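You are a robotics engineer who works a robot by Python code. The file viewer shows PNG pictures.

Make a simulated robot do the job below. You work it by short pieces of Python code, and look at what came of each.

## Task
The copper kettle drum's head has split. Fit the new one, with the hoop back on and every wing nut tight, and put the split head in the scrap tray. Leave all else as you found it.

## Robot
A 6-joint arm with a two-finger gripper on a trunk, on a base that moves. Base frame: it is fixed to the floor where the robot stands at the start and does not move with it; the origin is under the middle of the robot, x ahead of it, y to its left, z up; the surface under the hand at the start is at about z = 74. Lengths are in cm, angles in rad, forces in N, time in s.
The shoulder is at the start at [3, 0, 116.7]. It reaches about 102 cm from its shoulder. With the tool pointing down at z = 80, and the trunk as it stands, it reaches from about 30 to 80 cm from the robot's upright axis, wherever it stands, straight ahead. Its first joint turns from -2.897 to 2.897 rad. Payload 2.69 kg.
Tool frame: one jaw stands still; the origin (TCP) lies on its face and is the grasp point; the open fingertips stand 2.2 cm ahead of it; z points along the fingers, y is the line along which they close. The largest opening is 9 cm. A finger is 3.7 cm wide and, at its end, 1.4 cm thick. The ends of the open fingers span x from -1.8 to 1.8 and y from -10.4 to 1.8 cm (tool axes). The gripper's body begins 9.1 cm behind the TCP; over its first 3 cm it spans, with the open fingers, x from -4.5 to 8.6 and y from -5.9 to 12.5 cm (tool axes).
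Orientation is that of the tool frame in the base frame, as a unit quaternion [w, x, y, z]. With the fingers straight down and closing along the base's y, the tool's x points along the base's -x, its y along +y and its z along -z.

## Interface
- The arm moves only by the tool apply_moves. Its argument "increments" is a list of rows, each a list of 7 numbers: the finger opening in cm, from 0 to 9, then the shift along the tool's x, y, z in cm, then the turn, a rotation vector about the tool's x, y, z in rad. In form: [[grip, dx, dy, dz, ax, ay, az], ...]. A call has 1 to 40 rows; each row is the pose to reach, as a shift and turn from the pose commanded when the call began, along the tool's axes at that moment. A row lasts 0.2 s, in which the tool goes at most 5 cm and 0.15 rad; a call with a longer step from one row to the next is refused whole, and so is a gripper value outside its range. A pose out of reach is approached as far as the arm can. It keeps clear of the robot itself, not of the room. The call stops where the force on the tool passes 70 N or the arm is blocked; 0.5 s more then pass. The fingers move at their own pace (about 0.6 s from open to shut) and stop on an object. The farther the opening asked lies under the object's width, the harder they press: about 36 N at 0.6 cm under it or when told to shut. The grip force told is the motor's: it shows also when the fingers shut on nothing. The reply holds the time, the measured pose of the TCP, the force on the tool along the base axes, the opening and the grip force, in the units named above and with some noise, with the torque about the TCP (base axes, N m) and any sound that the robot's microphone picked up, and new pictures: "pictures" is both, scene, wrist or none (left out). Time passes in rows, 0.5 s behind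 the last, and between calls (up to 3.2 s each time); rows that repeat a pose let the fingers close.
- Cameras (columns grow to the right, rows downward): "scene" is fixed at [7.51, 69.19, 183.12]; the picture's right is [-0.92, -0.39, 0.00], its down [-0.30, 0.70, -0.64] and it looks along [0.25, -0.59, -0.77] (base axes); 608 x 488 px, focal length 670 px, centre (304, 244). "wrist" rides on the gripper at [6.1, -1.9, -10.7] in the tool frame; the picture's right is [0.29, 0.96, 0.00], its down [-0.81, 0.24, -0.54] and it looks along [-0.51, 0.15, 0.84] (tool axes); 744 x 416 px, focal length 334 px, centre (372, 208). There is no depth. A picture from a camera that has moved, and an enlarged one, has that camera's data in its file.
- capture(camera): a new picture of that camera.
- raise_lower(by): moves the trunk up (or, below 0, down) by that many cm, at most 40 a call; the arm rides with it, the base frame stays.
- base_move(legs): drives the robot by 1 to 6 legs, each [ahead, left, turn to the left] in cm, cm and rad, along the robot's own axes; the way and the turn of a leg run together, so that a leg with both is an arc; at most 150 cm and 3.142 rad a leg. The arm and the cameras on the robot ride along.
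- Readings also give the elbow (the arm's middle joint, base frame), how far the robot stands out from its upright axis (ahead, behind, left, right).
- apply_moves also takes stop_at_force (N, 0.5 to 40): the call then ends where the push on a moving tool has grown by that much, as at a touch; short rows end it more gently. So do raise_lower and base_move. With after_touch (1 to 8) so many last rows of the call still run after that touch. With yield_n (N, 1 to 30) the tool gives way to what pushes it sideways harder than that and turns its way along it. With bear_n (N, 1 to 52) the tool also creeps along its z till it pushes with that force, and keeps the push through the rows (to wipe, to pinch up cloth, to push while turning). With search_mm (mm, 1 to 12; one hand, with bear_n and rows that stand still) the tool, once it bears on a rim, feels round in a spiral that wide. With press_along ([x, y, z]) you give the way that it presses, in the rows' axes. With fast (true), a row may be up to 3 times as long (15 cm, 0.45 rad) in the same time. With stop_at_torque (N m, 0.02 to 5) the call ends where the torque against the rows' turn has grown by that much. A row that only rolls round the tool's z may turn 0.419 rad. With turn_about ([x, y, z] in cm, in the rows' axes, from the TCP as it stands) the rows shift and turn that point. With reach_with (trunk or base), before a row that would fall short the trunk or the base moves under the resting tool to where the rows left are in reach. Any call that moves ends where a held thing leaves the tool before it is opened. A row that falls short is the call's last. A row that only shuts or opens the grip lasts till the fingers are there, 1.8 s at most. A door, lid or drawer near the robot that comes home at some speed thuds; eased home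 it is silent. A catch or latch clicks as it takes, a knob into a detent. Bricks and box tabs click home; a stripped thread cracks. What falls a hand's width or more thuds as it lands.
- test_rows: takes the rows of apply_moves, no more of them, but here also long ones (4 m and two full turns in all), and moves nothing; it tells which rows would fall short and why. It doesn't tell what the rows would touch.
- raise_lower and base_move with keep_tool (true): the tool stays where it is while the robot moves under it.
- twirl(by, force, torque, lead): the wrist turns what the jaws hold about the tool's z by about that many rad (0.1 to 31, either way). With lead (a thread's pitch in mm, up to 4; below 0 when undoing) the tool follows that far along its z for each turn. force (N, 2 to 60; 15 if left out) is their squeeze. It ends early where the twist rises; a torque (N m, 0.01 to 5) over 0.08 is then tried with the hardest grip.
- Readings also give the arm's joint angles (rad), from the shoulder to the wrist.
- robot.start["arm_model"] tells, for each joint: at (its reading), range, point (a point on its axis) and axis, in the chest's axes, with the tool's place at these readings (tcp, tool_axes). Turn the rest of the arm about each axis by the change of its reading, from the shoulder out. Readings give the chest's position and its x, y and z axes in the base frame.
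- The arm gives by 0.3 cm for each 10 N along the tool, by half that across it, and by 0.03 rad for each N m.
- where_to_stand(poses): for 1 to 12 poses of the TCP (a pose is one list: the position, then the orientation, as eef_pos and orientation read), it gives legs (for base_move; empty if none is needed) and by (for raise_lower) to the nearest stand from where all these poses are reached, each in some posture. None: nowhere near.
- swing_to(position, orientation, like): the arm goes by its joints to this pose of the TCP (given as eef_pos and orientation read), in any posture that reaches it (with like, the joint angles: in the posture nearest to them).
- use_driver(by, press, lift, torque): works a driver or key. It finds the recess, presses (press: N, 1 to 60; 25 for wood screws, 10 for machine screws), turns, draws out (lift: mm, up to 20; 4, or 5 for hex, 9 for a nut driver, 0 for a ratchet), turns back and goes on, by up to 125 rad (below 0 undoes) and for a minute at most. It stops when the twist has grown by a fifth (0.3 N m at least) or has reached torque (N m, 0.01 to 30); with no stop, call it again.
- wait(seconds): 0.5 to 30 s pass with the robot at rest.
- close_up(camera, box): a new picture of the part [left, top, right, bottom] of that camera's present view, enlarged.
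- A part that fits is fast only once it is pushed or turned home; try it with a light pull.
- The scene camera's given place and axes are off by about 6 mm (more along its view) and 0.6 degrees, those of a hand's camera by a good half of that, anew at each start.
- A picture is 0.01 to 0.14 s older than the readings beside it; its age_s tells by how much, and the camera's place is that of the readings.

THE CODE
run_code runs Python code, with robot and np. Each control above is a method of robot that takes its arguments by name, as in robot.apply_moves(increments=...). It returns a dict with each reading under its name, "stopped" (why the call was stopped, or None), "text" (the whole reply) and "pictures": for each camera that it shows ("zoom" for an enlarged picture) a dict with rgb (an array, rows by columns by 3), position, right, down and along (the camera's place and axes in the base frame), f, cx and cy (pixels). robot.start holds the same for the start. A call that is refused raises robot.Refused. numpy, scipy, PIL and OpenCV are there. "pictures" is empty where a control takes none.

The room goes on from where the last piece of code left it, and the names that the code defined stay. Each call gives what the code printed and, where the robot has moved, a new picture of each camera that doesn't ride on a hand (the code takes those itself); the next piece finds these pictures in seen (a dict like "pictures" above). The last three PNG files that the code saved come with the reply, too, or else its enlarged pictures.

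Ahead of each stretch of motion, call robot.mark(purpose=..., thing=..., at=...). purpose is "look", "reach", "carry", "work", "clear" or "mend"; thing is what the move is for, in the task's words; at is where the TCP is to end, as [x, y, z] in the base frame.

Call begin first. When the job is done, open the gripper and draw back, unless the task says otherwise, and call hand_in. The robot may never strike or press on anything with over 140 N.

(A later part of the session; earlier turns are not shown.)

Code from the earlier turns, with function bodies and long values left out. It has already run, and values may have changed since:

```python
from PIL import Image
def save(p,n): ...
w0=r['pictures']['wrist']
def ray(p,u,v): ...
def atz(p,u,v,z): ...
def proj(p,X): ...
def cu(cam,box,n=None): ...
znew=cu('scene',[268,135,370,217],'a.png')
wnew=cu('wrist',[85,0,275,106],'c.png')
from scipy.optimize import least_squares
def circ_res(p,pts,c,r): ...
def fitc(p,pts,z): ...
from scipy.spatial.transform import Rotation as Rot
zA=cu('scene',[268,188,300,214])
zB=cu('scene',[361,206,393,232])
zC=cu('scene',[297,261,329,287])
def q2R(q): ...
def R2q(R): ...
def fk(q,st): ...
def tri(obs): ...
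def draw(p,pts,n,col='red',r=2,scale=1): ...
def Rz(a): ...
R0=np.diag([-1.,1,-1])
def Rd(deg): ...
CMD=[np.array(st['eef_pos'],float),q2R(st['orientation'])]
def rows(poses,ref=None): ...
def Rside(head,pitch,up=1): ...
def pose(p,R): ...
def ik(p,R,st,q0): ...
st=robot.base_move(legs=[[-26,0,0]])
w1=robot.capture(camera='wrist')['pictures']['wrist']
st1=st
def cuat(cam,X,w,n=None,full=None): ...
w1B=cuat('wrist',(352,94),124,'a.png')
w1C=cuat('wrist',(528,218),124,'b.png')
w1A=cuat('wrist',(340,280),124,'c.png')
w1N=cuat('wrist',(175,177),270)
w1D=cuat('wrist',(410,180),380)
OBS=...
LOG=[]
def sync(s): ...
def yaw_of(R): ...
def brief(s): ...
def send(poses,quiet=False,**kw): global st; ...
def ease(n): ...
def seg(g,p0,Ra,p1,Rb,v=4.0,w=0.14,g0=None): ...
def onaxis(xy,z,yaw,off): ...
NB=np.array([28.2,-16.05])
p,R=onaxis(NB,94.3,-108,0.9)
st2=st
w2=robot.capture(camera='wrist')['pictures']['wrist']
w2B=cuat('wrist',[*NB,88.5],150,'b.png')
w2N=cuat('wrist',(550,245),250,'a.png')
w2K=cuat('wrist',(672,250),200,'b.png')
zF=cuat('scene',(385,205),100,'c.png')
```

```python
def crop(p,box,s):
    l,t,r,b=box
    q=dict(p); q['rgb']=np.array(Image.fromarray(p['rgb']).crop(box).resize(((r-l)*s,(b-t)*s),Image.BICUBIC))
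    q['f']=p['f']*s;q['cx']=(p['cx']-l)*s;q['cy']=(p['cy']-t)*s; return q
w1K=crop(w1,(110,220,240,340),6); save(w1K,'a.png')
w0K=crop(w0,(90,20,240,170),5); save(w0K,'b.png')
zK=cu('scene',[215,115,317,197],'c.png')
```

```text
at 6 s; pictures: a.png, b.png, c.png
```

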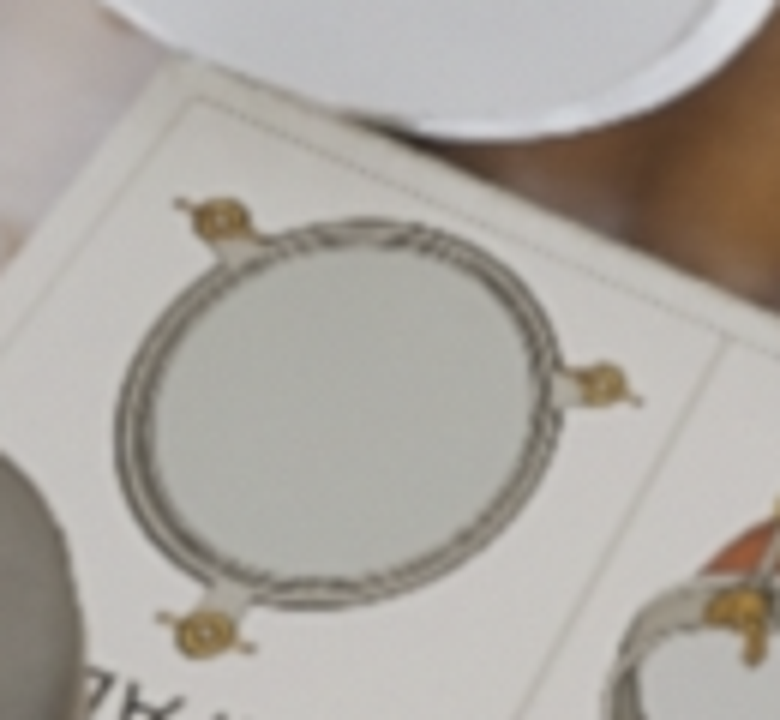

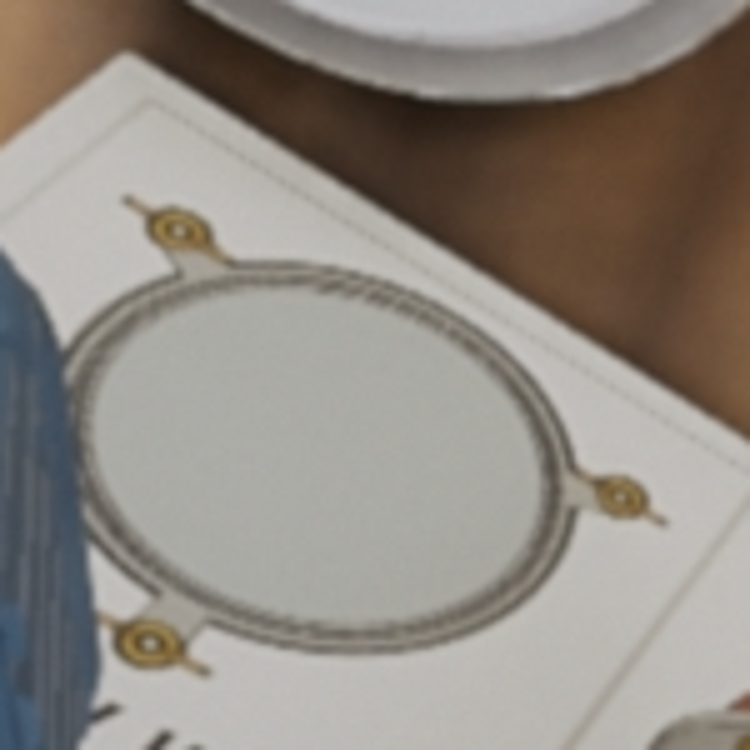

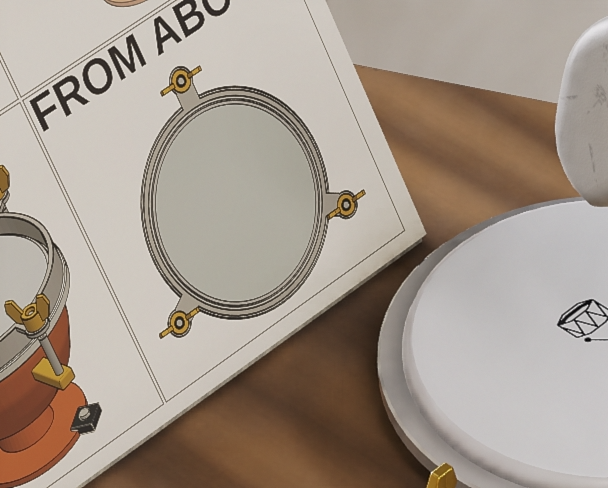

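```python
OBS['B']+=[(w2B,(339,174))]
OBS['Bw1']+=[(w2B,(290,361))]; OBS['Bw2']+=[(w2B,(379,68))]
OBS['k1']=[(zK,(346,204)),(w0K,(178,230)),(w1K,(220,220)),(w2K,(403,297)),(wnew,(160,259))]
OBS['k2']=[(zK,(179,322)),(w0K,(621,497)),(w1K,(601,384)),(w2K,(656,58))]
OBS['k3']=[(zK,(181,80)),(w0K,(149,643)),(w1K,(205,634))]
OBS['kc']=[(zK,(405,231)),(wnew,(137,156)),(w2K,(285,289))]
OBS['d1']=[(znew,(272,220)),(w1N,(364,256)),(w2N,(398,231))]
OBS['d2']=[(znew,(300,200)),(w1N,(327,237)),(w2N,(372,262))]
OBS['e1']=[(zB,(117,283)),(w1B,(384,362)),(w2B,(542,68))]
def camR(p): 
    M=np.stack([p['right'],p['down'],p['along']],1); u,_,vt=np.linalg.svd(M); return u@vt
def is_scene(p): return p['position'][2]>170
CAL=dict(s=np.zeros(6),w=np.zeros(6))
def corr(p,cal=None,extra=None):
    cal=cal or CAL
    e=cal['s'] if is_scene(p) else cal['w']
    if extra is not None: e=e+extra
    M=camR(p); q=dict(p); q['position']=np.array(p['position'])+M@e[:3]; M=M@Rot.from_rotvec(e[3:]).as_matrix()
    q['right'],q['down'],q['along']=M.T; return q
def ba(sp=0.03,sr=0.001,verbose=True):
    keys=list(OBS); X0=np.array([tri(OBS[k])[0] for k in keys])
    views=sorted({tuple(p['position']) for k in keys for p,_ in OBS[k] if not is_scene(p)})
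    nv=len(views)
    def f(x):
        cal=dict(s=x[:6],w=x[6:12]); V=x[12:12+6*nv].reshape(-1,6); X=x[12+6*nv:].reshape(-1,3); r=[]
        for k,P in zip(keys,X):
            for p,uv in OBS[k]:
                ex=None if is_scene(p) else V[views.index(tuple(p['position']))]
                r+=list((proj(corr(p,cal,ex),P)-uv)/p['f']/(0.0004 if is_scene(p) else 0.001))
        r+=list(x[:6]/[.5,.5,.8,.008,.008,.008])+list(x[6:12]/[.25,.25,.4,.005,.005,.005])+list((V/[sp,sp,sp,sr,sr,sr]).ravel())
        D=dict(zip(keys,X))
        r+=[(D['A'][2]-D['B'][2])/.02,(D['C'][2]-D['B'][2])/.02]
        L=[np.linalg.norm(D[a]-D[b]) for a,b in ('AB','BC','CA')]; r+=[(L[0]-L[1])/.02,(L[0]-L[2])/.02]
        return np.array(r)
    s=least_squares(f,np.r_[np.zeros(12+6*nv),X0.ravel()],x_scale='jac')
    sd=np.sqrt(np.diag(np.linalg.inv(s.jac.T@s.jac)))
    CAL['s']=s.x[:6];CAL['w']=s.x[6:12]
    X=s.x[12+6*nv:].reshape(-1,3); S=sd[12+6*nv:].reshape(-1,3)
    if verbose:
        print('chi2',(s.fun**2).sum().round(1),'dof',len(s.fun)-len(s.x),'max',np.abs(s.fun).max().round(1)); print(s.x[:6].round(3),s.x[6:12].round(3),sd[6:12].round(3))
        for k,P,e in zip(keys,X,S): print(k,P.round(2),e.round(2))
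    return dict(zip(keys,X))
PT=ba()
for s_,w_ in ((robot.start,w0),(st1,w1),(st2,w2)):
    R=q2R(s_['orientation']); print((R.T@(w_['position']-np.array(s_['eef_pos']))).round(2),Rot.from_matrix(R.T@camR(w_)).as_rotvec().round(4))
print(CMD[0])
```

```text
chi2 10.5 dof 45 max 0.9
[ 0.43  -0.039 -0.313  0.002  0.    -0.002] [ 0.237  0.07   0.202 -0.004  0.     0.004] [0.032 0.164 0.261 0.002 0.002 0.002]
A [ 46.16 -12.36  88.96] [0.07 0.06 0.31]
B [ 28.14 -15.72  88.95] [0.04 0.04 0.31]
C [34.24  1.57 88.95] [0.05 0.07 0.31]
Bw1 [ 27.64 -17.19  90.15] [0.04 0.04 0.31]
Bw2 [ 28.64 -14.29  90.2 ] [0.03 0.04 0.31]
Cw1 [33.73  0.1  90.12] [0.05 0.07 0.31]
Cw2 [34.76  3.05 90.19] [0.06 0.08 0.31]
Aw1 [ 45.7  -13.83  90.14] [0.08 0.06 0.32]
k1 [ 60.74 -37.68  76.73] [0.11 0.14 0.34]
k2 [ 63.81 -29.    76.72] [0.11 0.11 0.34]
k3 [ 66.01 -34.64  83.68] [0.12 0.14 0.34]
kc [ 58.94 -39.2   74.73] [0.12 0.15 0.35]
d1 [ 48.62 -33.56  77.55] [0.11 0.14 0.36]
d2 [ 48.13 -35.11  77.45] [0.11 0.15 0.36]
e1 [ 30.23 -15.1   87.65] [0.03 0.04 0.32]
[  6.05  -1.9  -10.74] [-0.4847 -0.362   1.2427]
[  6.28  -1.77 -10.69] [-0.4861 -0.3622  1.2436]
[  5.9   -1.98 -10.65] [-0.4847 -0.3591  1.2417]
[ 29.05595086 -16.32811529  94.3       ]
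at 6 s; pictures: none, as the robot has not moved
```

```python
RTC=Rot.from_rotvec([-0.4852,-0.3611,1.2427]).as_matrix(); PTC=np.array([6.1,-1.9,-10.7])
def tool_from(w):
    R=camR(w)@RTC.T; return np.array(w['position'])-R@PTC,R
def wr(n=None):
    w=robot.capture(camera='wrist')['pictures']['wrist']
    if n: save(w,n)
    return w
P,R=tool_from(w2); print(P,yaw_of(R),R[:,2])
X,e=tri([(corr(zF),(210,266)),(corr(w2B),(498,174))]); print(R.T@(X-P),e)
for uv in [(212,266),(272,213)]:
    o,d=ray(corr(zF),*uv); o=R.T@(o-P); d=R.T@d; print(o-d*(o[1]-0.05)/d[1])
zF2=cuat('scene',(383,200),50,'a.png')
p=cuat('wrist',(320,190),280,'b.png')
```

```text
[ 29.02863123 -16.17889692  94.26627427] -107.89532609487735 [-2.34029786e-03 -9.52442152e-04 -9.99996808e-01]
[1.58988488 0.12177551 2.41394727] [np.float64(0.03), np.float64(0.03)]
[1.52656051 0.05       2.41148985]
[-1.54346429  0.05        2.46766998]
at 6 s; pictures: a.png, b.png
```

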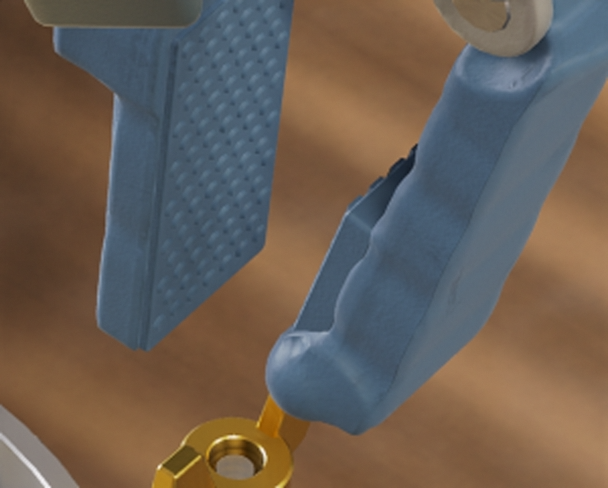

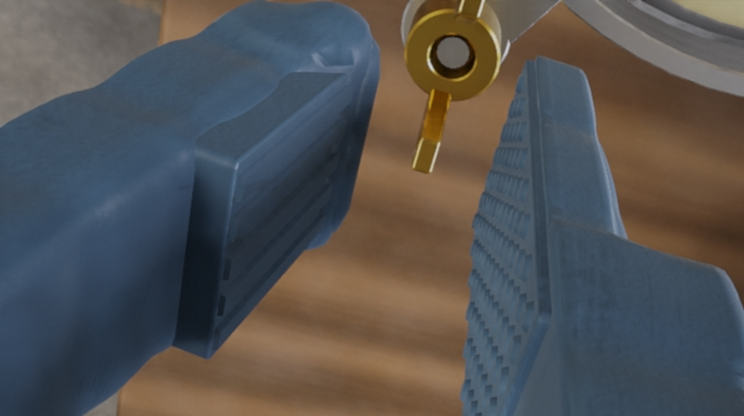

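```python
w2J=p
X,e=tri([(corr(zF2),(347,210)),(corr(w2J),(238,160))]); print('pad rear corner',R.T@(X-P),e)
def intool(pic,uv,axis,val,PR=None):
    P_,R_=PR or tool_from(pic)
    o,d=ray(corr(pic),*uv); o=R_.T@(o-P_); d=R_.T@d; return o+d*(val-o[axis])/d[axis]
for xx in (1.3,1.5,1.7):
    print(xx,intool(w2J,(238,160),0,xx).round(2),intool(w2J,(210,355),0,-xx).round(2),intool(w2J,(353,68),0,xx).round(2),intool(w2J,(328,238),0,-xx).round(2),intool(w2J,(379,55),0,xx).round(2),intool(w2J,(347,205),0,-xx).round(2))
X,e=tri([(corr(zF),(386,95)),(corr(w2),(22,337))]); print('pivot',R.T@(X-P),e)
for xx in (1.3,1.5,1.7):
    print(xx,intool(w2,(22,337),0,xx).round(2),intool(w1N,(61,88),0,xx).round(2),intool(w1N,(133,90),0,xx).round(2),intool(w1N,(172,330),0,-xx).round(2))
```

```text
pad rear corner [ 1.39461833 -3.09669748 -2.62720952] [np.float64(0.05), np.float64(0.05)]
1.3 [ 1.3  -3.12 -2.37] [-1.3  -3.1  -2.46] [ 1.3  -2.4   0.79] [-1.3  -2.23  0.57] [ 1.3  -2.13  1.5 ] [-1.3  -2.11  1.62]
1.5 [ 1.5  -3.06 -2.72] [-1.5  -3.14 -2.24] [ 1.5  -2.37  0.31] [-1.5  -2.25  0.87] [ 1.5  -2.11  0.99] [-1.5  -2.12  1.95]
1.7 [ 1.7  -3.   -3.07] [-1.7  -3.18 -2.01] [ 1.7  -2.33 -0.18] [-1.7  -2.26  1.18] [ 1.7  -2.09  0.47] [-1.7  -2.13  2.29]
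pivot [ 1.12492557 -4.90554102 -7.81090872] [np.float64(0.0), np.float64(0.0)]
1.3 [ 1.3  -4.79 -7.91] [ 1.3  -7.79 -3.02] [ 1.3  -7.39 -2.77] [-1.3  -7.33 -2.86]
1.5 [ 1.5  -4.65 -8.02] [ 1.5  -7.53 -3.34] [ 1.5  -7.15 -3.1 ] [-1.5  -7.49 -2.65]
1.7 [ 1.7  -4.52 -8.13] [ 1.7  -7.26 -3.67] [ 1.7  -6.9  -3.43] [-1.7  -7.64 -2.44]
at 6 s; pictures: none, as the robot has not moved
```

```python
def csync():
    P,R=tool_from(wr()); CMD[0]=P;CMD[1]=R
def where():
    P,R=tool_from(wr()); print('cam-derived',P.round(2),'yaw %.1f'%yaw_of(R),R[:,2].round(4),'minus CMD',(P-CMD[0]).round(2),Rot.from_matrix(R@CMD[1].T).as_rotvec().round(4)); return P,R
csync()
NB=PT['B'][:2].copy(); ZG=90.28; HR=0.86
robot.mark(purpose='reach',thing='near wing nut',at=list(map(float,onaxis(NB,ZG,-108,HR)[0])))
send([(2.6,*onaxis(NB,z,-108,1.15)) for z in (93.3,91.8,90.7,ZG)],stop_at_force=5)
where()
w3B=cuat('wrist',[*NB,88.9],150,'a.png'); z3=cuat('scene',[*NB,89.5],60,'b.png')
```

```text
t 8.2 p [29.17, -15.8, 90.18] yaw -108.0 z [ 0.001  0.006 -1.   ] F [0.1, 0.3, -0.4] T [0.0, 0.04, 0.03] open 2.56 0.1 q7 1.576 stop None
    ["joints allow a turn about the tool's z of: [1.396, -4.538]"]
cam-derived [ 29.45 -15.84  90.2 ] yaw -107.9 [ 0.0049  0.0038 -1.    ] minus CMD [ 0.22  0.24 -0.08] [ 0.0038 -0.0049  0.0009]
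at 8 s; pictures: scene, a.png, b.png
```

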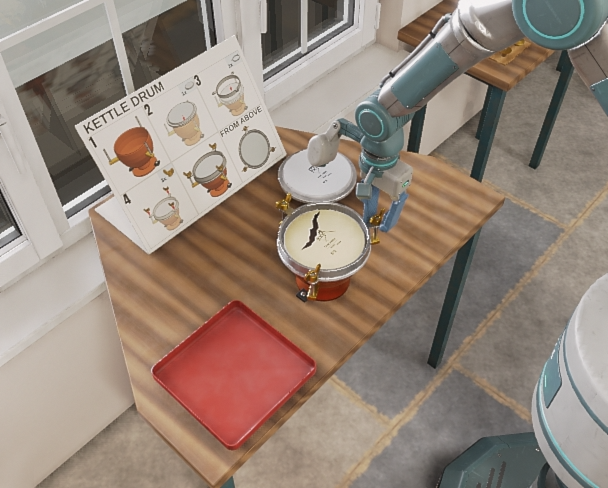

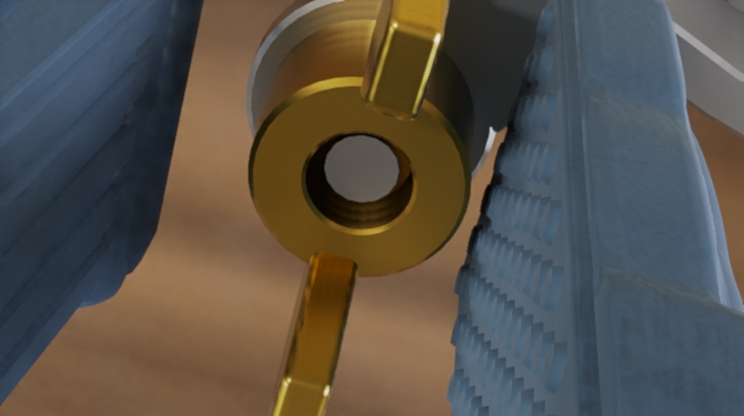

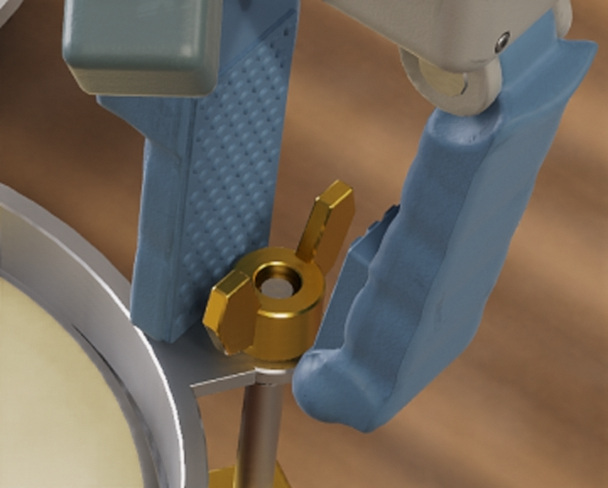

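```python
print(proj(corr(w3B),PT['B']), atz(corr(w3B),359,181,PT['B'][2]))
P,R=tool_from(w3B); print(R.T@(atz(corr(w3B),359,181,PT['B'][2])-P))
print('hub dia',np.linalg.norm(atz(corr(w3B),248,178,88.9)-atz(corr(w3B),471,178,88.9)),'bore',np.linalg.norm(atz(corr(w3B),305,181,88.9)-atz(corr(w3B),413,181,88.9)))
X,e=tri([(corr(w3B),(362,168)),(corr(z3),(277,290)),(corr(w1B),(374,205))]);print('stud top',X,e, np.linalg.norm(atz(corr(w3B),325,168,X[2])-atz(corr(w3B),399,168,X[2])))
o,d=ray(corr(z3),170,342); o=R.T@(o-P); d=R.T@d; print(o-d*(o[1]-0.05)/d[1])
print(st['text'])
print(fk(st['joint angles'],st)[0],fk(st2['joint angles'],st2)[0])
```

```text
[338.41151935 193.76365709] [ 28.31050686 -15.61175103  88.95383551]
[-0.14263212 -1.15795342  1.2368448 ]
hub dia 1.783490677756982 bore 0.864684077448632
stud top [ 28.20820715 -15.74036329  88.59745917] [np.float64(0.11), np.float64(0.1), np.float64(0.03)] 0.6047280377400772
[1.07138868 0.05       2.77534566]
time: 8.2
eef_pos: [29.17, -15.8, 90.18]
orientation: [-0.002, 0.809, 0.588, 0.002]
contact_force: [0.1, 0.3, -0.4]
wrist_torque: [0.0, 0.04, 0.03]
opening: 2.56
finger_force: 0.1
joint angles: [0.293, 0.747, 0.0, 1.831, 0.01, 0.559, 1.576]
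elbow: [6.68, -8.91, 143.71]
joints allow a turn about the tool's z of: [1.396, -4.538]
trunk travel left (down, up): [-23.6, 30.4]
robot x, y, heading: [-25.51, 0.3, -0.01]
stands out: [69.2, 27.0, 27.0, 27.0]
chest position: [-25.04, -0.04, 116.58]
chest axes: [[1.0, -0.0064, -0.0035], [0.0064, 1.0, 0.0009], [0.0035, -0.0009, 1.0]]
[ 29.15193264 -15.73779525  90.35832342] [ 28.92813932 -16.0552084   94.47057222]
at 8 s; pictures: none, as the robot has not moved
```

```python
NB=np.array([28.10,-15.84]); HR=0.88; ZG=90.33
send([(2.6,*onaxis(NB,ZG,-108,HR)),(0,*onaxis(NB,ZG,-108,HR)),(0,*onaxis(NB,ZG,-108,HR))])
where()
w4B=cuat('wrist',[*NB,88.9],150,'a.png'); z4=cuat('scene',[*NB,89.5],60,'b.png')
```

```text
t 9.1 p [29.0, -16.0, 90.41] yaw -107.8 z [ 0.008  0.003 -1.   ] F [2.5, 0.3, 0.2] T [-0.03, -0.12, 0.04] open 1.59 35.7 q7 1.571 stop None
    ['mean force: [2.33, -0.85, -0.01]', "joints allow a turn about the tool's z of: [1.396, -4.538]"]
cam-derived [ 29.05 -15.84  90.4 ] yaw -107.9 [ 0.0074  0.004  -1.    ] minus CMD [0.12 0.28 0.07] [ 0.004  -0.0075  0.002 ]
at 9 s; pictures: scene, a.png, b.png
```

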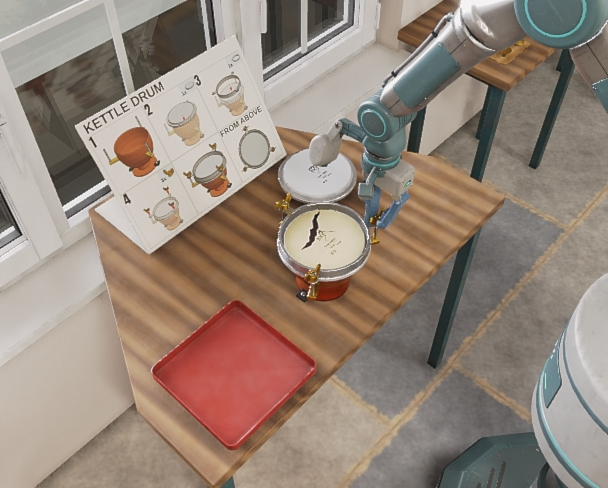

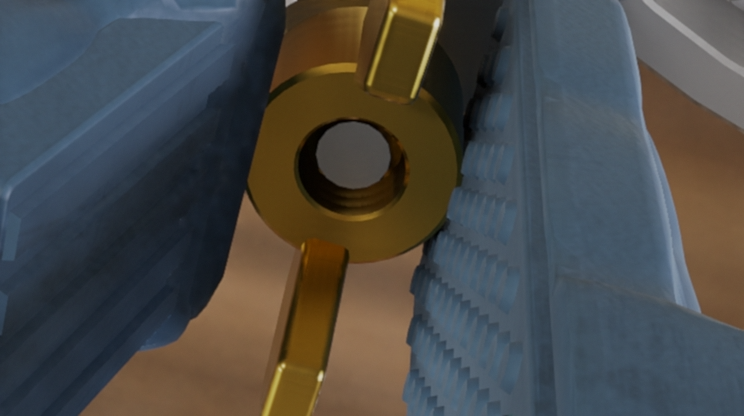

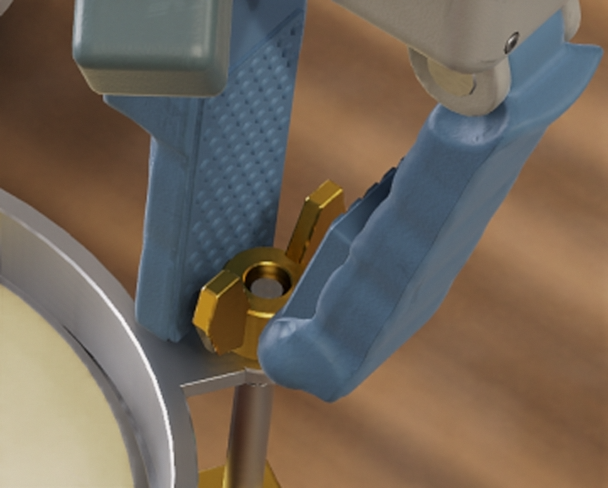

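```python
CMD[1]=Rot.from_rotvec([0.003,-0.004,0]).as_matrix()@CMD[1]
def roll(g,xy,z0,z1,y0,y1,off,w=0.14):
    n=max(1,int(np.ceil(abs(np.radians(y1-y0))/w)))+1
    return [(g,*onaxis(xy,z0+(z1-z0)*s,y0+(y1-y0)*s,off)) for s in ease(n)]
robot.mark(purpose='work',thing='near wing nut',at=list(map(float,onaxis(NB,ZG+.08,72,HR)[0])))
send(roll(0,NB,ZG,ZG+0.08,-108,72,HR)+[(0,*onaxis(NB,ZG+.08,72,HR))],stop_at_force=30)
where()
BOX=[284,110,434,194]
w5B=cuat('wrist',[*NB,88.9],150,'a.png'); z5=cuat('scene',[*NB,89.5],60,'b.png'); w5=wr('c.png')
```

```text
t 14.3 p [27.42, -15.38, 90.63] yaw 71.8 z [-0.004  0.005 -1.   ] F [5.8, 2.0, 4.8] T [0.26, 0.22, -0.02] open 0.98 35.5 q7 -1.564 stop None
    ["joints allow a turn about the tool's z of: [4.538, -1.396]"]
cam-derived [ 27.46 -15.47  90.63] yaw 71.8 [-0.0041  0.0075 -1.    ] minus CMD [0.2  0.1  0.22] [ 0.0075  0.0041 -0.004 ]
at 14 s; pictures: scene, a.png, b.png, c.png
```

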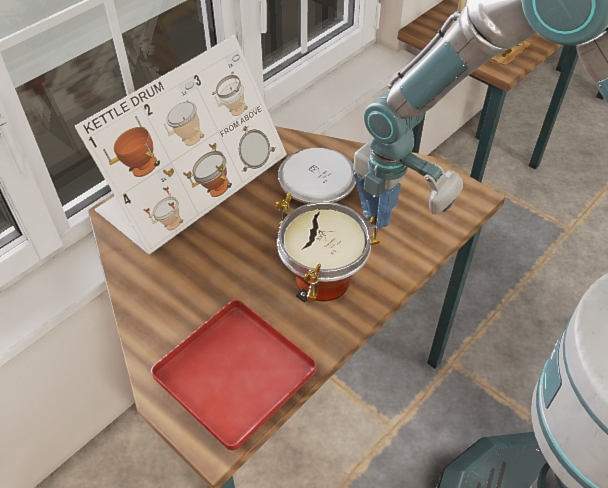

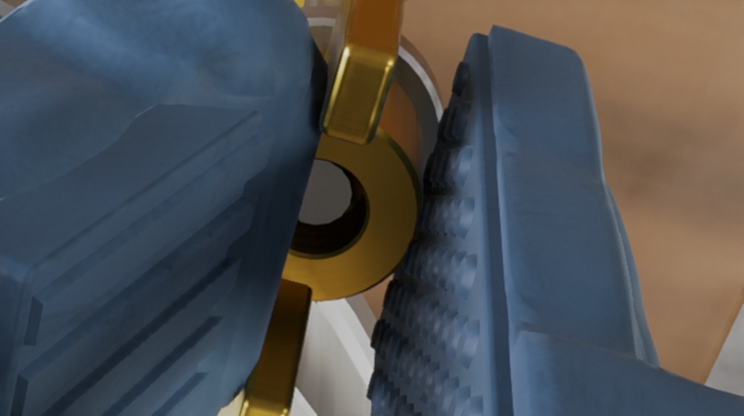

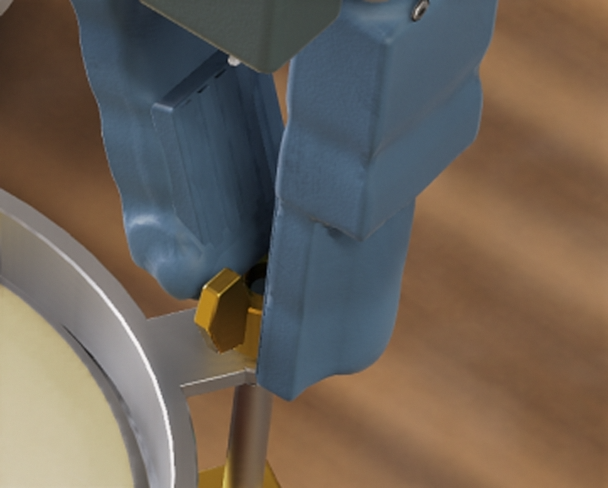

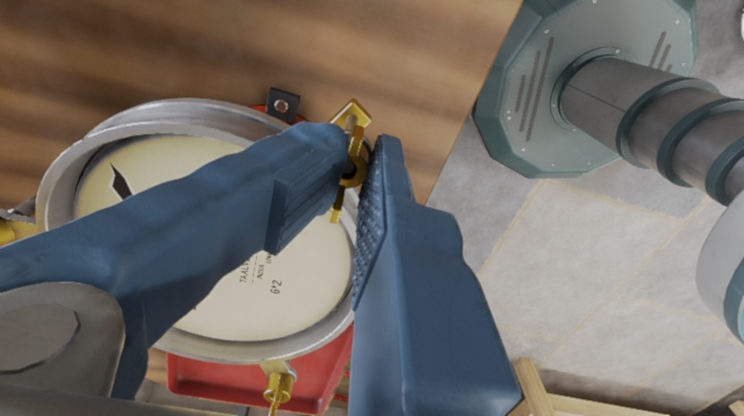

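```python
print(intool(w3B,(359,181),2,1.33),intool(w4B,(351,168),2,1.38),intool(w5B,(315,207),2,1.52))
# wing outline in its own plane, from the scene camera
def inplane(p,uv,X0,n):
    o,d=ray(corr(p),*uv); return o+d*((X0-o)@n)/(d@n)
wd=np.array([np.cos(np.radians(71)),np.sin(np.radians(71)),0]); n=np.array([-wd[1],wd[0],0])
for uv in [(193,283),(233,252),(186,340),(221,381),(265,377),(265,313),(380,148),(414,120),(428,160),(405,250)]:
    X=inplane(zA,uv,PT['A']+0.17*n,n)-PT['A']; print(uv,round(X@wd,2),round(X[2],2))
for nm,pic,uv in (('z4',z4,(216,281)),('z5',z5,(218,280))): print(nm,pic['cx'],pic['cy'])
for kw,r1 in ((dict(turn_about=[0,-2.4,0]),[4.8,0,0,0,0,0,0.4]),(dict(turn_about=[0,-1.9,0]),[4.8,0,0,0.02,0,0,0.25]),({},[4.8,0.3,0,0,0,0,0.3]),({},[4.8,0,0,0.05,0,0,0.3])):
    try: robot.apply_moves(increments=[r1,[4.8,0,0,-30,0,0,0]],**kw)
    except robot.Refused as e: print(kw,r1,e)
```

```text
[-0.19117582 -1.15426847  1.33      ] [-0.0202267  -0.89836419  1.38      ] [ 0.05290068 -0.89524521  1.52      ]
(193, 283) 2.06 1.42
(233, 252) 1.37 1.42
(186, 340) 2.22 0.55
(221, 381) 1.66 -0.62
(265, 377) 0.9 -1.14
(265, 313) 0.86 -0.04
(380, 148) -1.21 1.25
(414, 120) -1.81 1.27
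(428, 160) -2.05 0.4
(405, 250) -1.61 -0.84
z4 -476.3 548.0
z5 -476.3 548.0
{'turn_about': [0, -2.4, 0]} [4.8, 0, 0, 0, 0, 0, 0.4] row 1 steps farther than a row can; nothing moved
{'turn_about': [0, -1.9, 0]} [4.8, 0, 0, 0.02, 0, 0, 0.25] row 1 steps farther than a row can; nothing moved
{} [4.8, 0.3, 0, 0, 0, 0, 0.3] row 1 steps farther than a row can; nothing moved
{} [4.8, 0, 0, 0.05, 0, 0, 0.3] row 2 steps farther than a row can; nothing moved
at 14 s; pictures: scene
```

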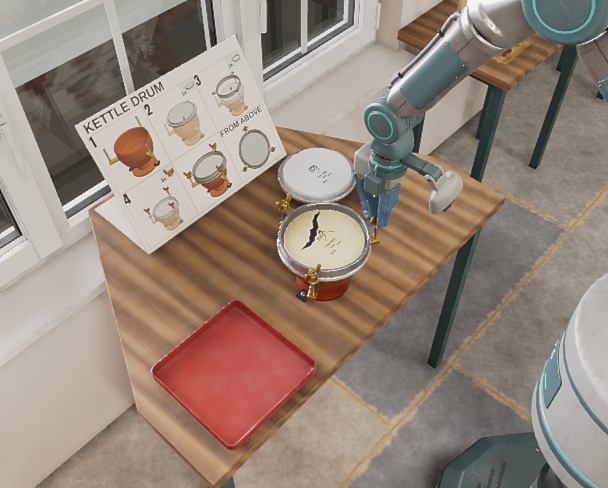

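```python
NB=np.array([28.13,-15.84]); ZG=90.55; OG=2.08; OO=2.6; GO=5.3
ps=[(GO,*onaxis(NB,ZG,72,1.2)),(GO,*onaxis(NB,ZG,72,2.0)),(GO,*onaxis(NB,ZG,72,OO))]+roll(GO,NB,ZG,ZG,72,-19,OO,w=0.3)+[(GO,*onaxis(NB,ZG,-19,OG+0.1))]
send(ps,fast=True); where()
BOX=[262,105,422,195]
wa=cu('wrist',[240,95,420,196],'a.png')
send([(3.4,*onaxis(NB,ZG,-19,OG))]*3); 
wb=cu('wrist',[240,95,420,196],'b.png'); z6=cuat('scene',[*NB,89.5],60,'c.png')
```

```text
t 16.8 p [28.86, -13.59, 90.58] yaw -19.3 z [-0.005 -0.003 -1.   ] F [0.1, 1.5, 0.0] T [0.05, 0.0, 0.01] open 5.24 0.1 q7 0.086 stop None
    ["joints allow a turn about the tool's z of: [2.793, -2.967]"]
cam-derived [ 28.7  -13.66  90.66] yaw -19.2 [-0.0025 -0.004  -1.    ] minus CMD [-0.14  0.12  0.11] [-0.004   0.0025 -0.004 ]
t 18.2 p [28.82, -13.77, 90.41] yaw -19.2 z [-0.004  0.003 -1.   ] F [1.3, 0.0, -0.6] T [0.12, -0.08, -0.02] open 3.94 35.3 q7 0.068 stop None
    ['mean force: [1.45, 0.27, 0.1]', "joints allow a turn about the tool's z of: [2.793, -2.967]"]
at 18 s; pictures: scene, a.png, b.png, c.png
```

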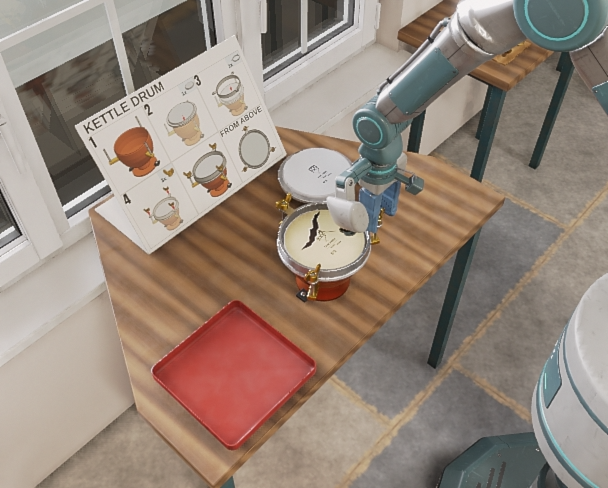

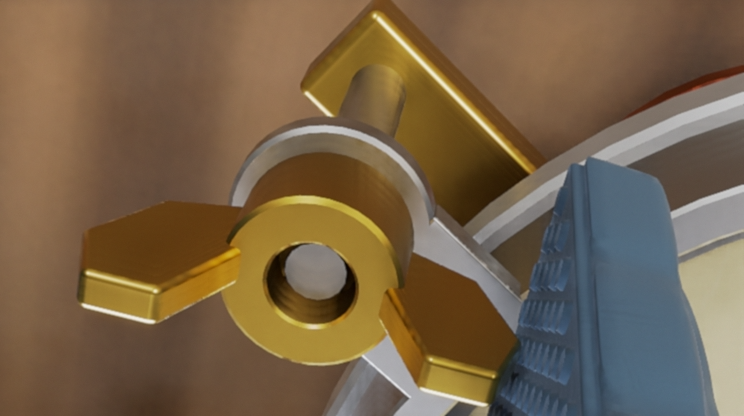

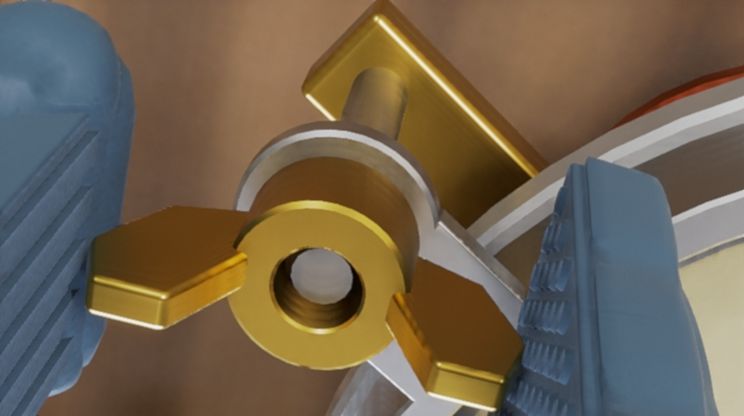

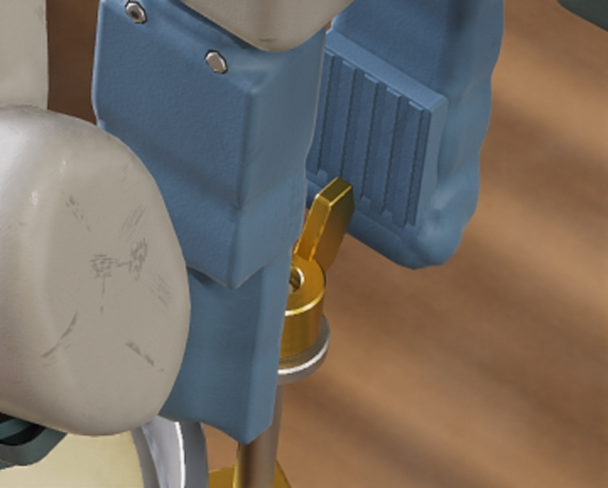

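```python
print(intool(wb,(319,290),2,1.54))
GG=3.3
robot.mark(purpose='work',thing='near wing nut',at=list(map(float,onaxis(NB,ZG+.25,149,OG)[0])))
send(roll(GG,NB,ZG,ZG+0.25,-19,149,OG,w=0.26)+[(GG,*onaxis(NB,ZG+.25,149,OG))]*2,fast=True); where()
WB=[240,95,420,196]
wb=cu('wrist',WB,'a.png'); z7=cuat('scene',[*NB,89.5],60,'b.png'); w7=wr('c.png')
```

```text
[-0.10175165 -2.06142004  1.54      ]
t 21.3 p [27.3, -17.47, 90.57] yaw 148.7 z [-0.002 -0.006 -1.   ] F [9.6, -0.8, -7.1] T [-0.28, 0.15, -0.17] open 3.94 34.3 q7 -2.916 stop None
    ['mean force: [9.78, -0.25, -6.87]', "joints allow a turn about the tool's z of: [5.934, 0.0]"]
cam-derived [ 27.37 -17.52  90.59] yaw 148.6 [-0.0019 -0.0088 -1.    ] minus CMD [ 0.31  0.11 -0.21] [-0.0088  0.0019 -0.0071]
at 21 s; pictures: scene, a.png, b.png, c.png
```

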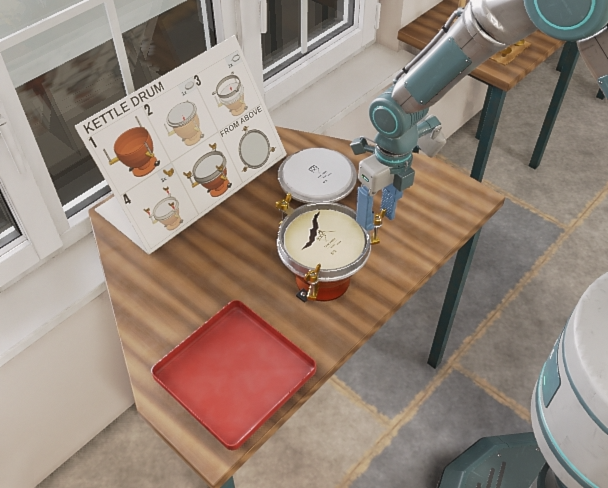

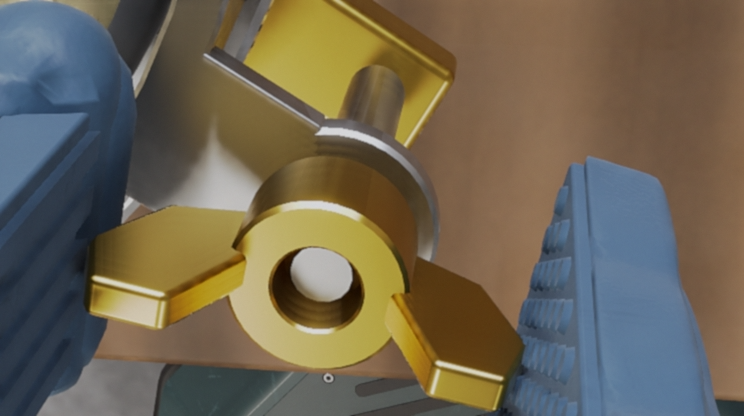

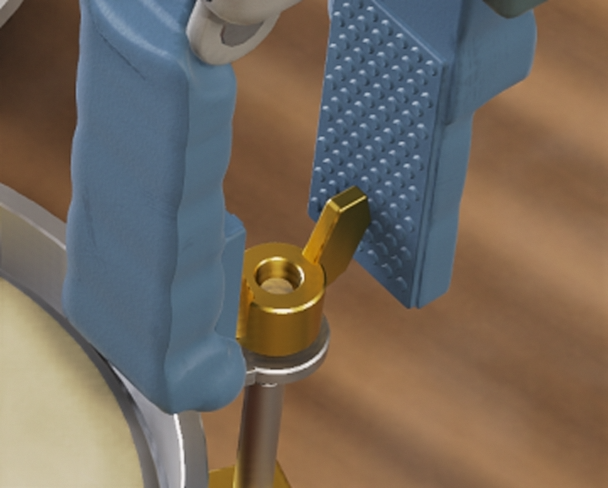

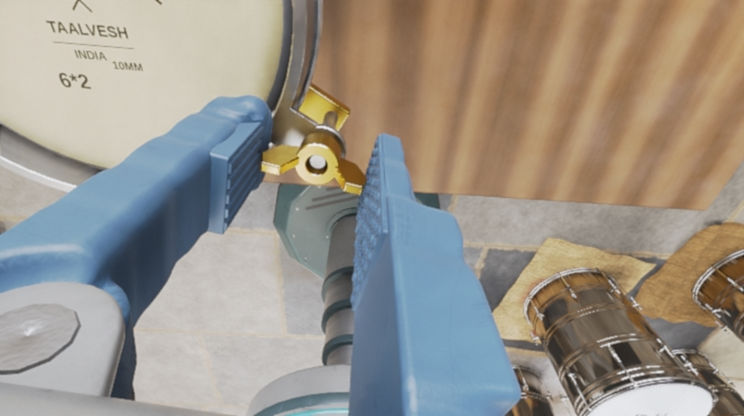

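```python
NB=np.array([28.22,-15.85]); OG=2.06; OO=2.5; GO=5.0
def meanF(s): return np.array(s.get('mean force',s['contact_force']))
def back_rows(xy,z0,z1,y0,y1):
    # open, roll back round the nut, shut
    ps=[(GO,CMD[0].copy(),CMD[1].copy()),(GO,*onaxis(xy,z0,y0,OO))]
    ps+=roll(GO,xy,z0,z1,y0,y1,OO,w=0.36)
    ps+=[(GO,*onaxis(xy,z1,y1,OG)),(GG,*onaxis(xy,z1,y1,OG))]
    return ps
def undo_stroke(xy,z,y0,y1,pre=[]):
    s=send(pre+roll(GG,xy,z,z+0.28,y0,y1,OG,w=0.27)+[(GG,*onaxis(xy,z+.28,y1,OG))]*2,fast=True,quiet=True)
    print('t',s['time'],'z',round(z,2),'F',meanF(s),'T',s['wrist_torque'],'open',s['opening'],s['stopped'],[l for l in s['text'].split('\n') if 'sound' in l or 'heard' in l])
    return s
ims=[]; z=ZG; turnsB=[180,168]
for k in range(3):
    z+=0.06
    s=undo_stroke(NB,z,-33,147,back_rows(NB,CMD[0][2],z,yaw_of(CMD[1]),-33) if k else back_rows(NB,CMD[0][2],z,149,-31)) if k else undo_stroke(NB,z,-31,147,back_rows(NB,CMD[0][2],z,149,-31))
    turnsB.append(180)
    ims.append(cu('wrist',WB)['rgb'])
    if s['stopped'] or meanF(s)[2]>-3 or abs(s['opening']-3.94)>0.2 or np.hypot(*meanF(s)[:2])>15: break
Image.fromarray(np.vstack(ims)).save('a.png'); z7=cuat('scene',[*NB,89.5],60,'b.png')
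```

```text
t 28.8 z 90.61 F [ 5.66  3.92 -5.13] T [-0.21, 0.18, -0.08] open 3.96 None []
t 36.1 z 90.67 F [ 6.9   0.36 -6.08] T [-0.24, 0.17, -0.13] open 3.96 None []
t 43.5 z 90.73 F [ 6.62  4.48 -5.49] T [-0.19, 0.21, -0.09] open 3.9 None []
at 44 s; pictures: scene, a.png, b.png
```

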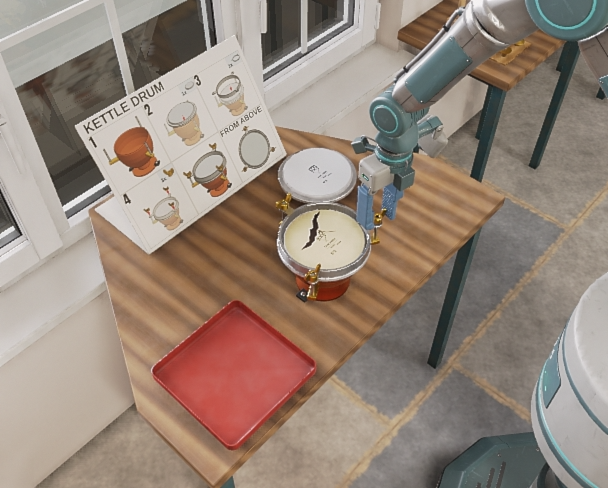

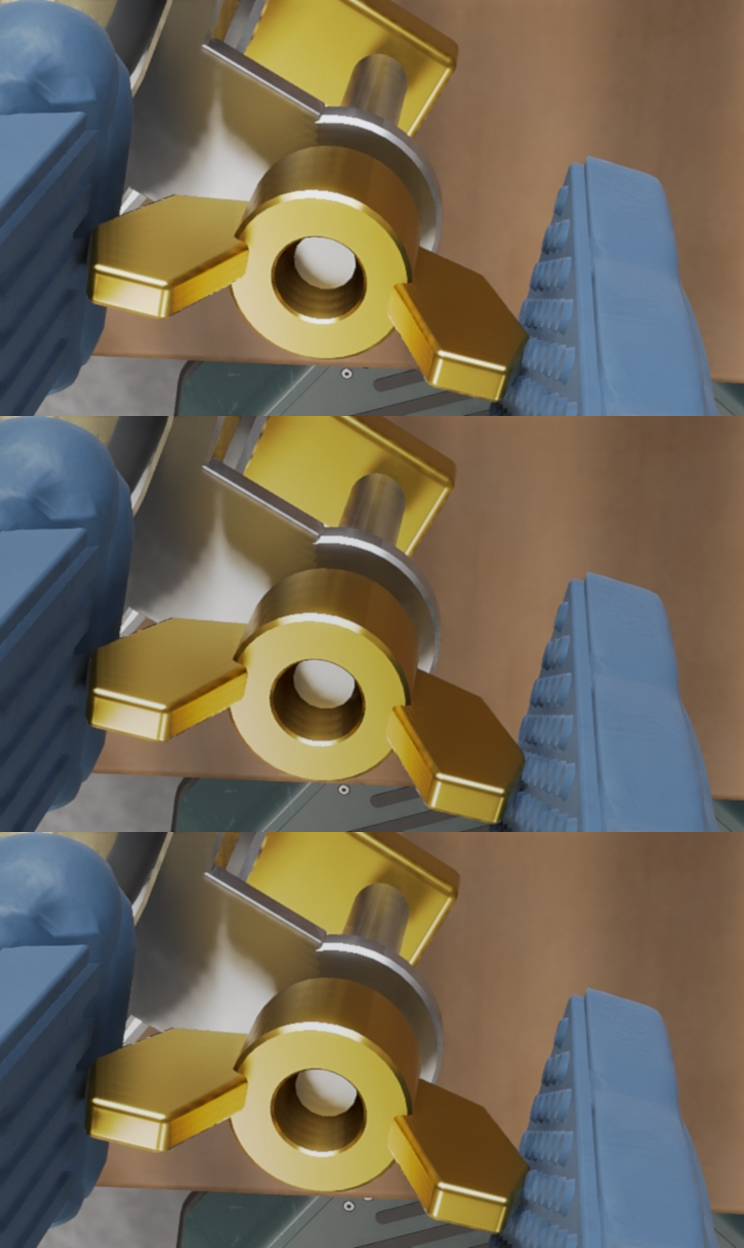

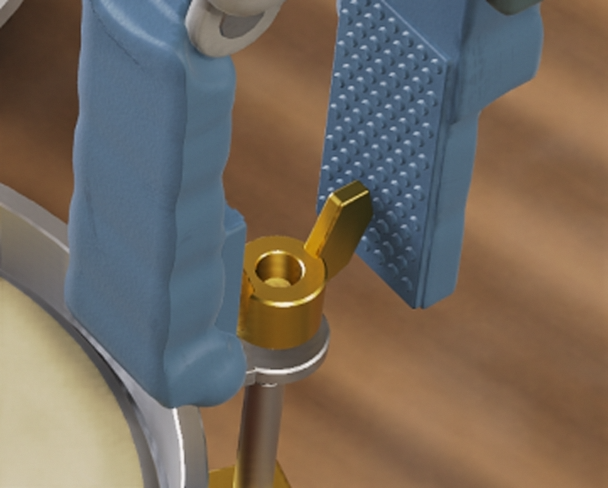

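```python
NB=NB+[0.05,0.02]
ims=[]
for k in range(6):
    z+=0.06
    s=undo_stroke(NB,z,-33,147,back_rows(NB,CMD[0][2],z,147,-33)); turnsB.append(180)
    ims.append(cu('wrist',WB)['rgb'])
    if s['stopped'] or meanF(s)[2]>-3 or abs(s['opening']-3.94)>0.2 or np.hypot(*meanF(s)[:2])>15: break
Image.fromarray(np.vstack(ims[-2:])).save('a.png'); z7=cuat('scene',[*NB,89.5],60,'b.png'); print(sum(turnsB))
```

```text
t 50.9 z 90.79 F [ 8.04  1.29 -7.38] T [-0.28, 0.2, -0.16] open 3.99 None []
t 58.1 z 90.85 F [ 2.53  1.18 -2.98] T [-0.19, 0.17, -0.02] open 3.99 None []
1248
at 58 s; pictures: scene, a.png, b.png
```

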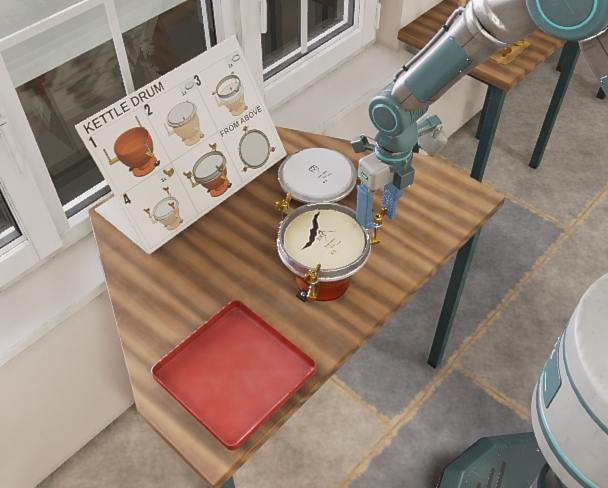

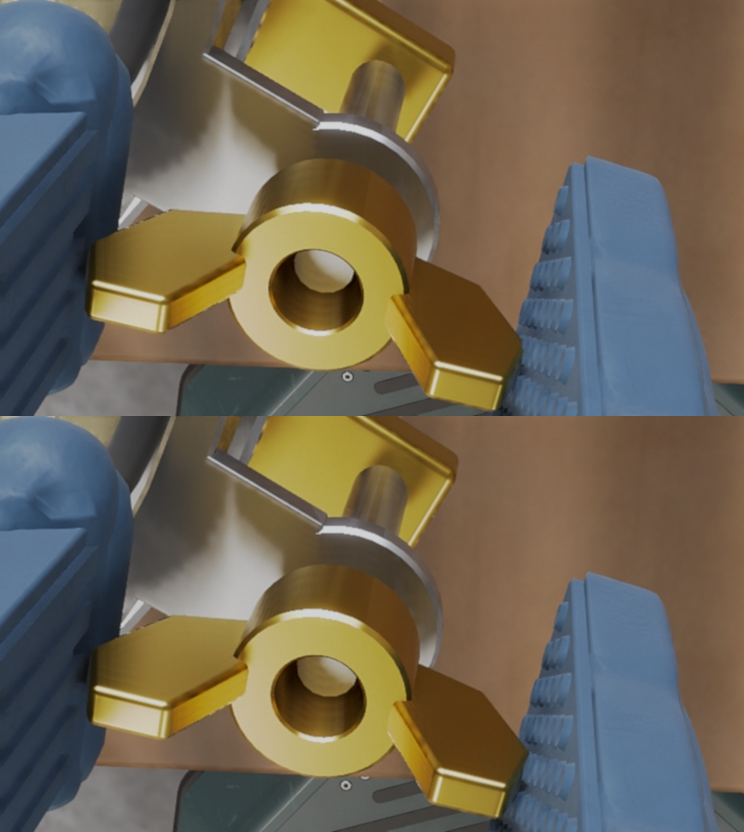

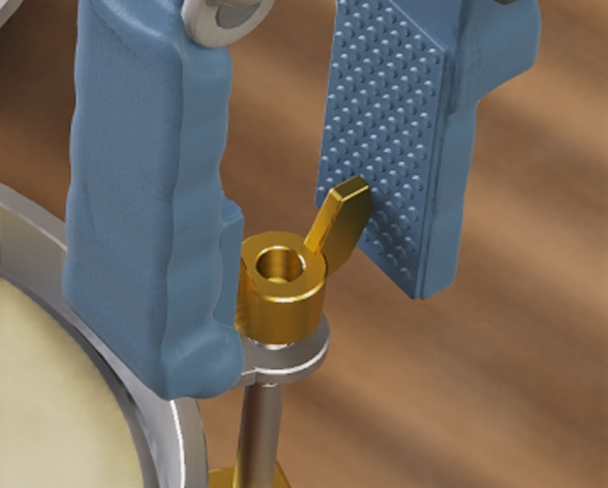

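```python
s=send([(GG,*onaxis(NB,z+.48,147,OG))]*3)
cu('wrist',WB,'a.png');
```

```text
t 58.8 p [27.2, -17.4, 90.93] yaw 147.0 z [-0.008 -0.006 -1.   ] F [3.5, 1.5, -8.5] T [-0.25, 0.14, -0.04] open 3.99 34.3 q7 -2.887 stop None
    ['mean force: [2.54, 1.8, -8.22]', "joints allow a turn about the tool's z of: [5.934, 0.0]"]
at 59 s; pictures: scene, a.png
```

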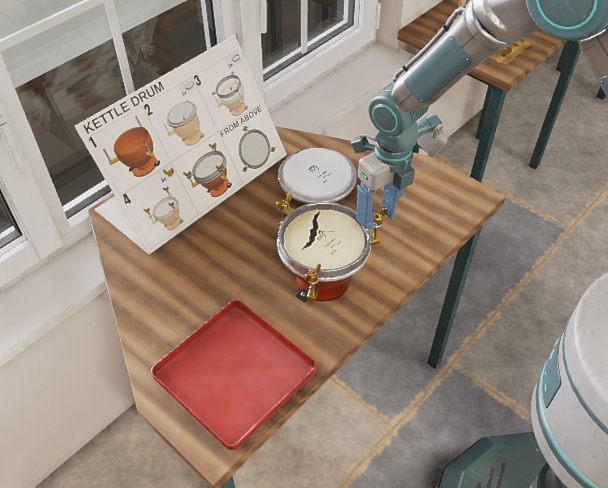

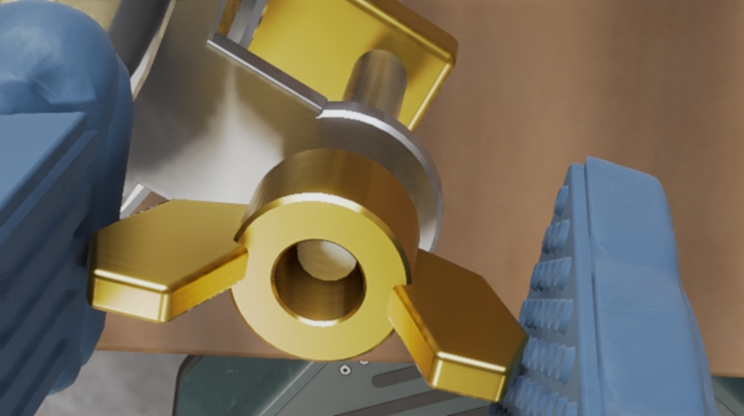

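```python
PULL=0.34
def undo_stroke(xy,z,y0,y1,pre=[],pull=None):
    pull=PULL if pull is None else pull
    s=send(pre+roll(GG,xy,z,z+pull,y0,y1,OG,w=0.27)+[(GG,*onaxis(xy,z+pull,y1,OG))]*(2 if pull>0.2 else 0),fast=True,quiet=True)
    print('t',s['time'],'z',round(z,2),'F',meanF(s),'T',s['wrist_torque'],'open',s['opening'],s['stopped'],[l for l in s['text'].split('\n') if 'sound' in l or 'heard' in l])
    return s
ims=[]
for k in range(6):
    z+=0.06
    s=undo_stroke(NB,z,-33,147,back_rows(NB,z+.1,z,147,-33)); turnsB.append(180)
    ims.append(cu('wrist',WB)['rgb'])
    if s['stopped'] or meanF(s)[2]>-2 or abs(s['opening']-3.94)>0.2 or np.hypot(*meanF(s)[:2])>15: break
Image.fromarray(np.vstack(ims[-2:])).save('a.png'); z7=cuat('scene',[*NB,89.5],60,'b.png'); print(sum(turnsB))
```

```text
t 66.0 z 90.91 F [  6.7    1.31 -10.42] T [-0.28, 0.19, -0.15] open 3.94 None []
t 73.2 z 90.97 F [-0.21  0.19 -0.28] T [0.03, -0.01, -0.01] open 3.9 None []
1608
at 73 s; pictures: scene, a.png, b.png
```

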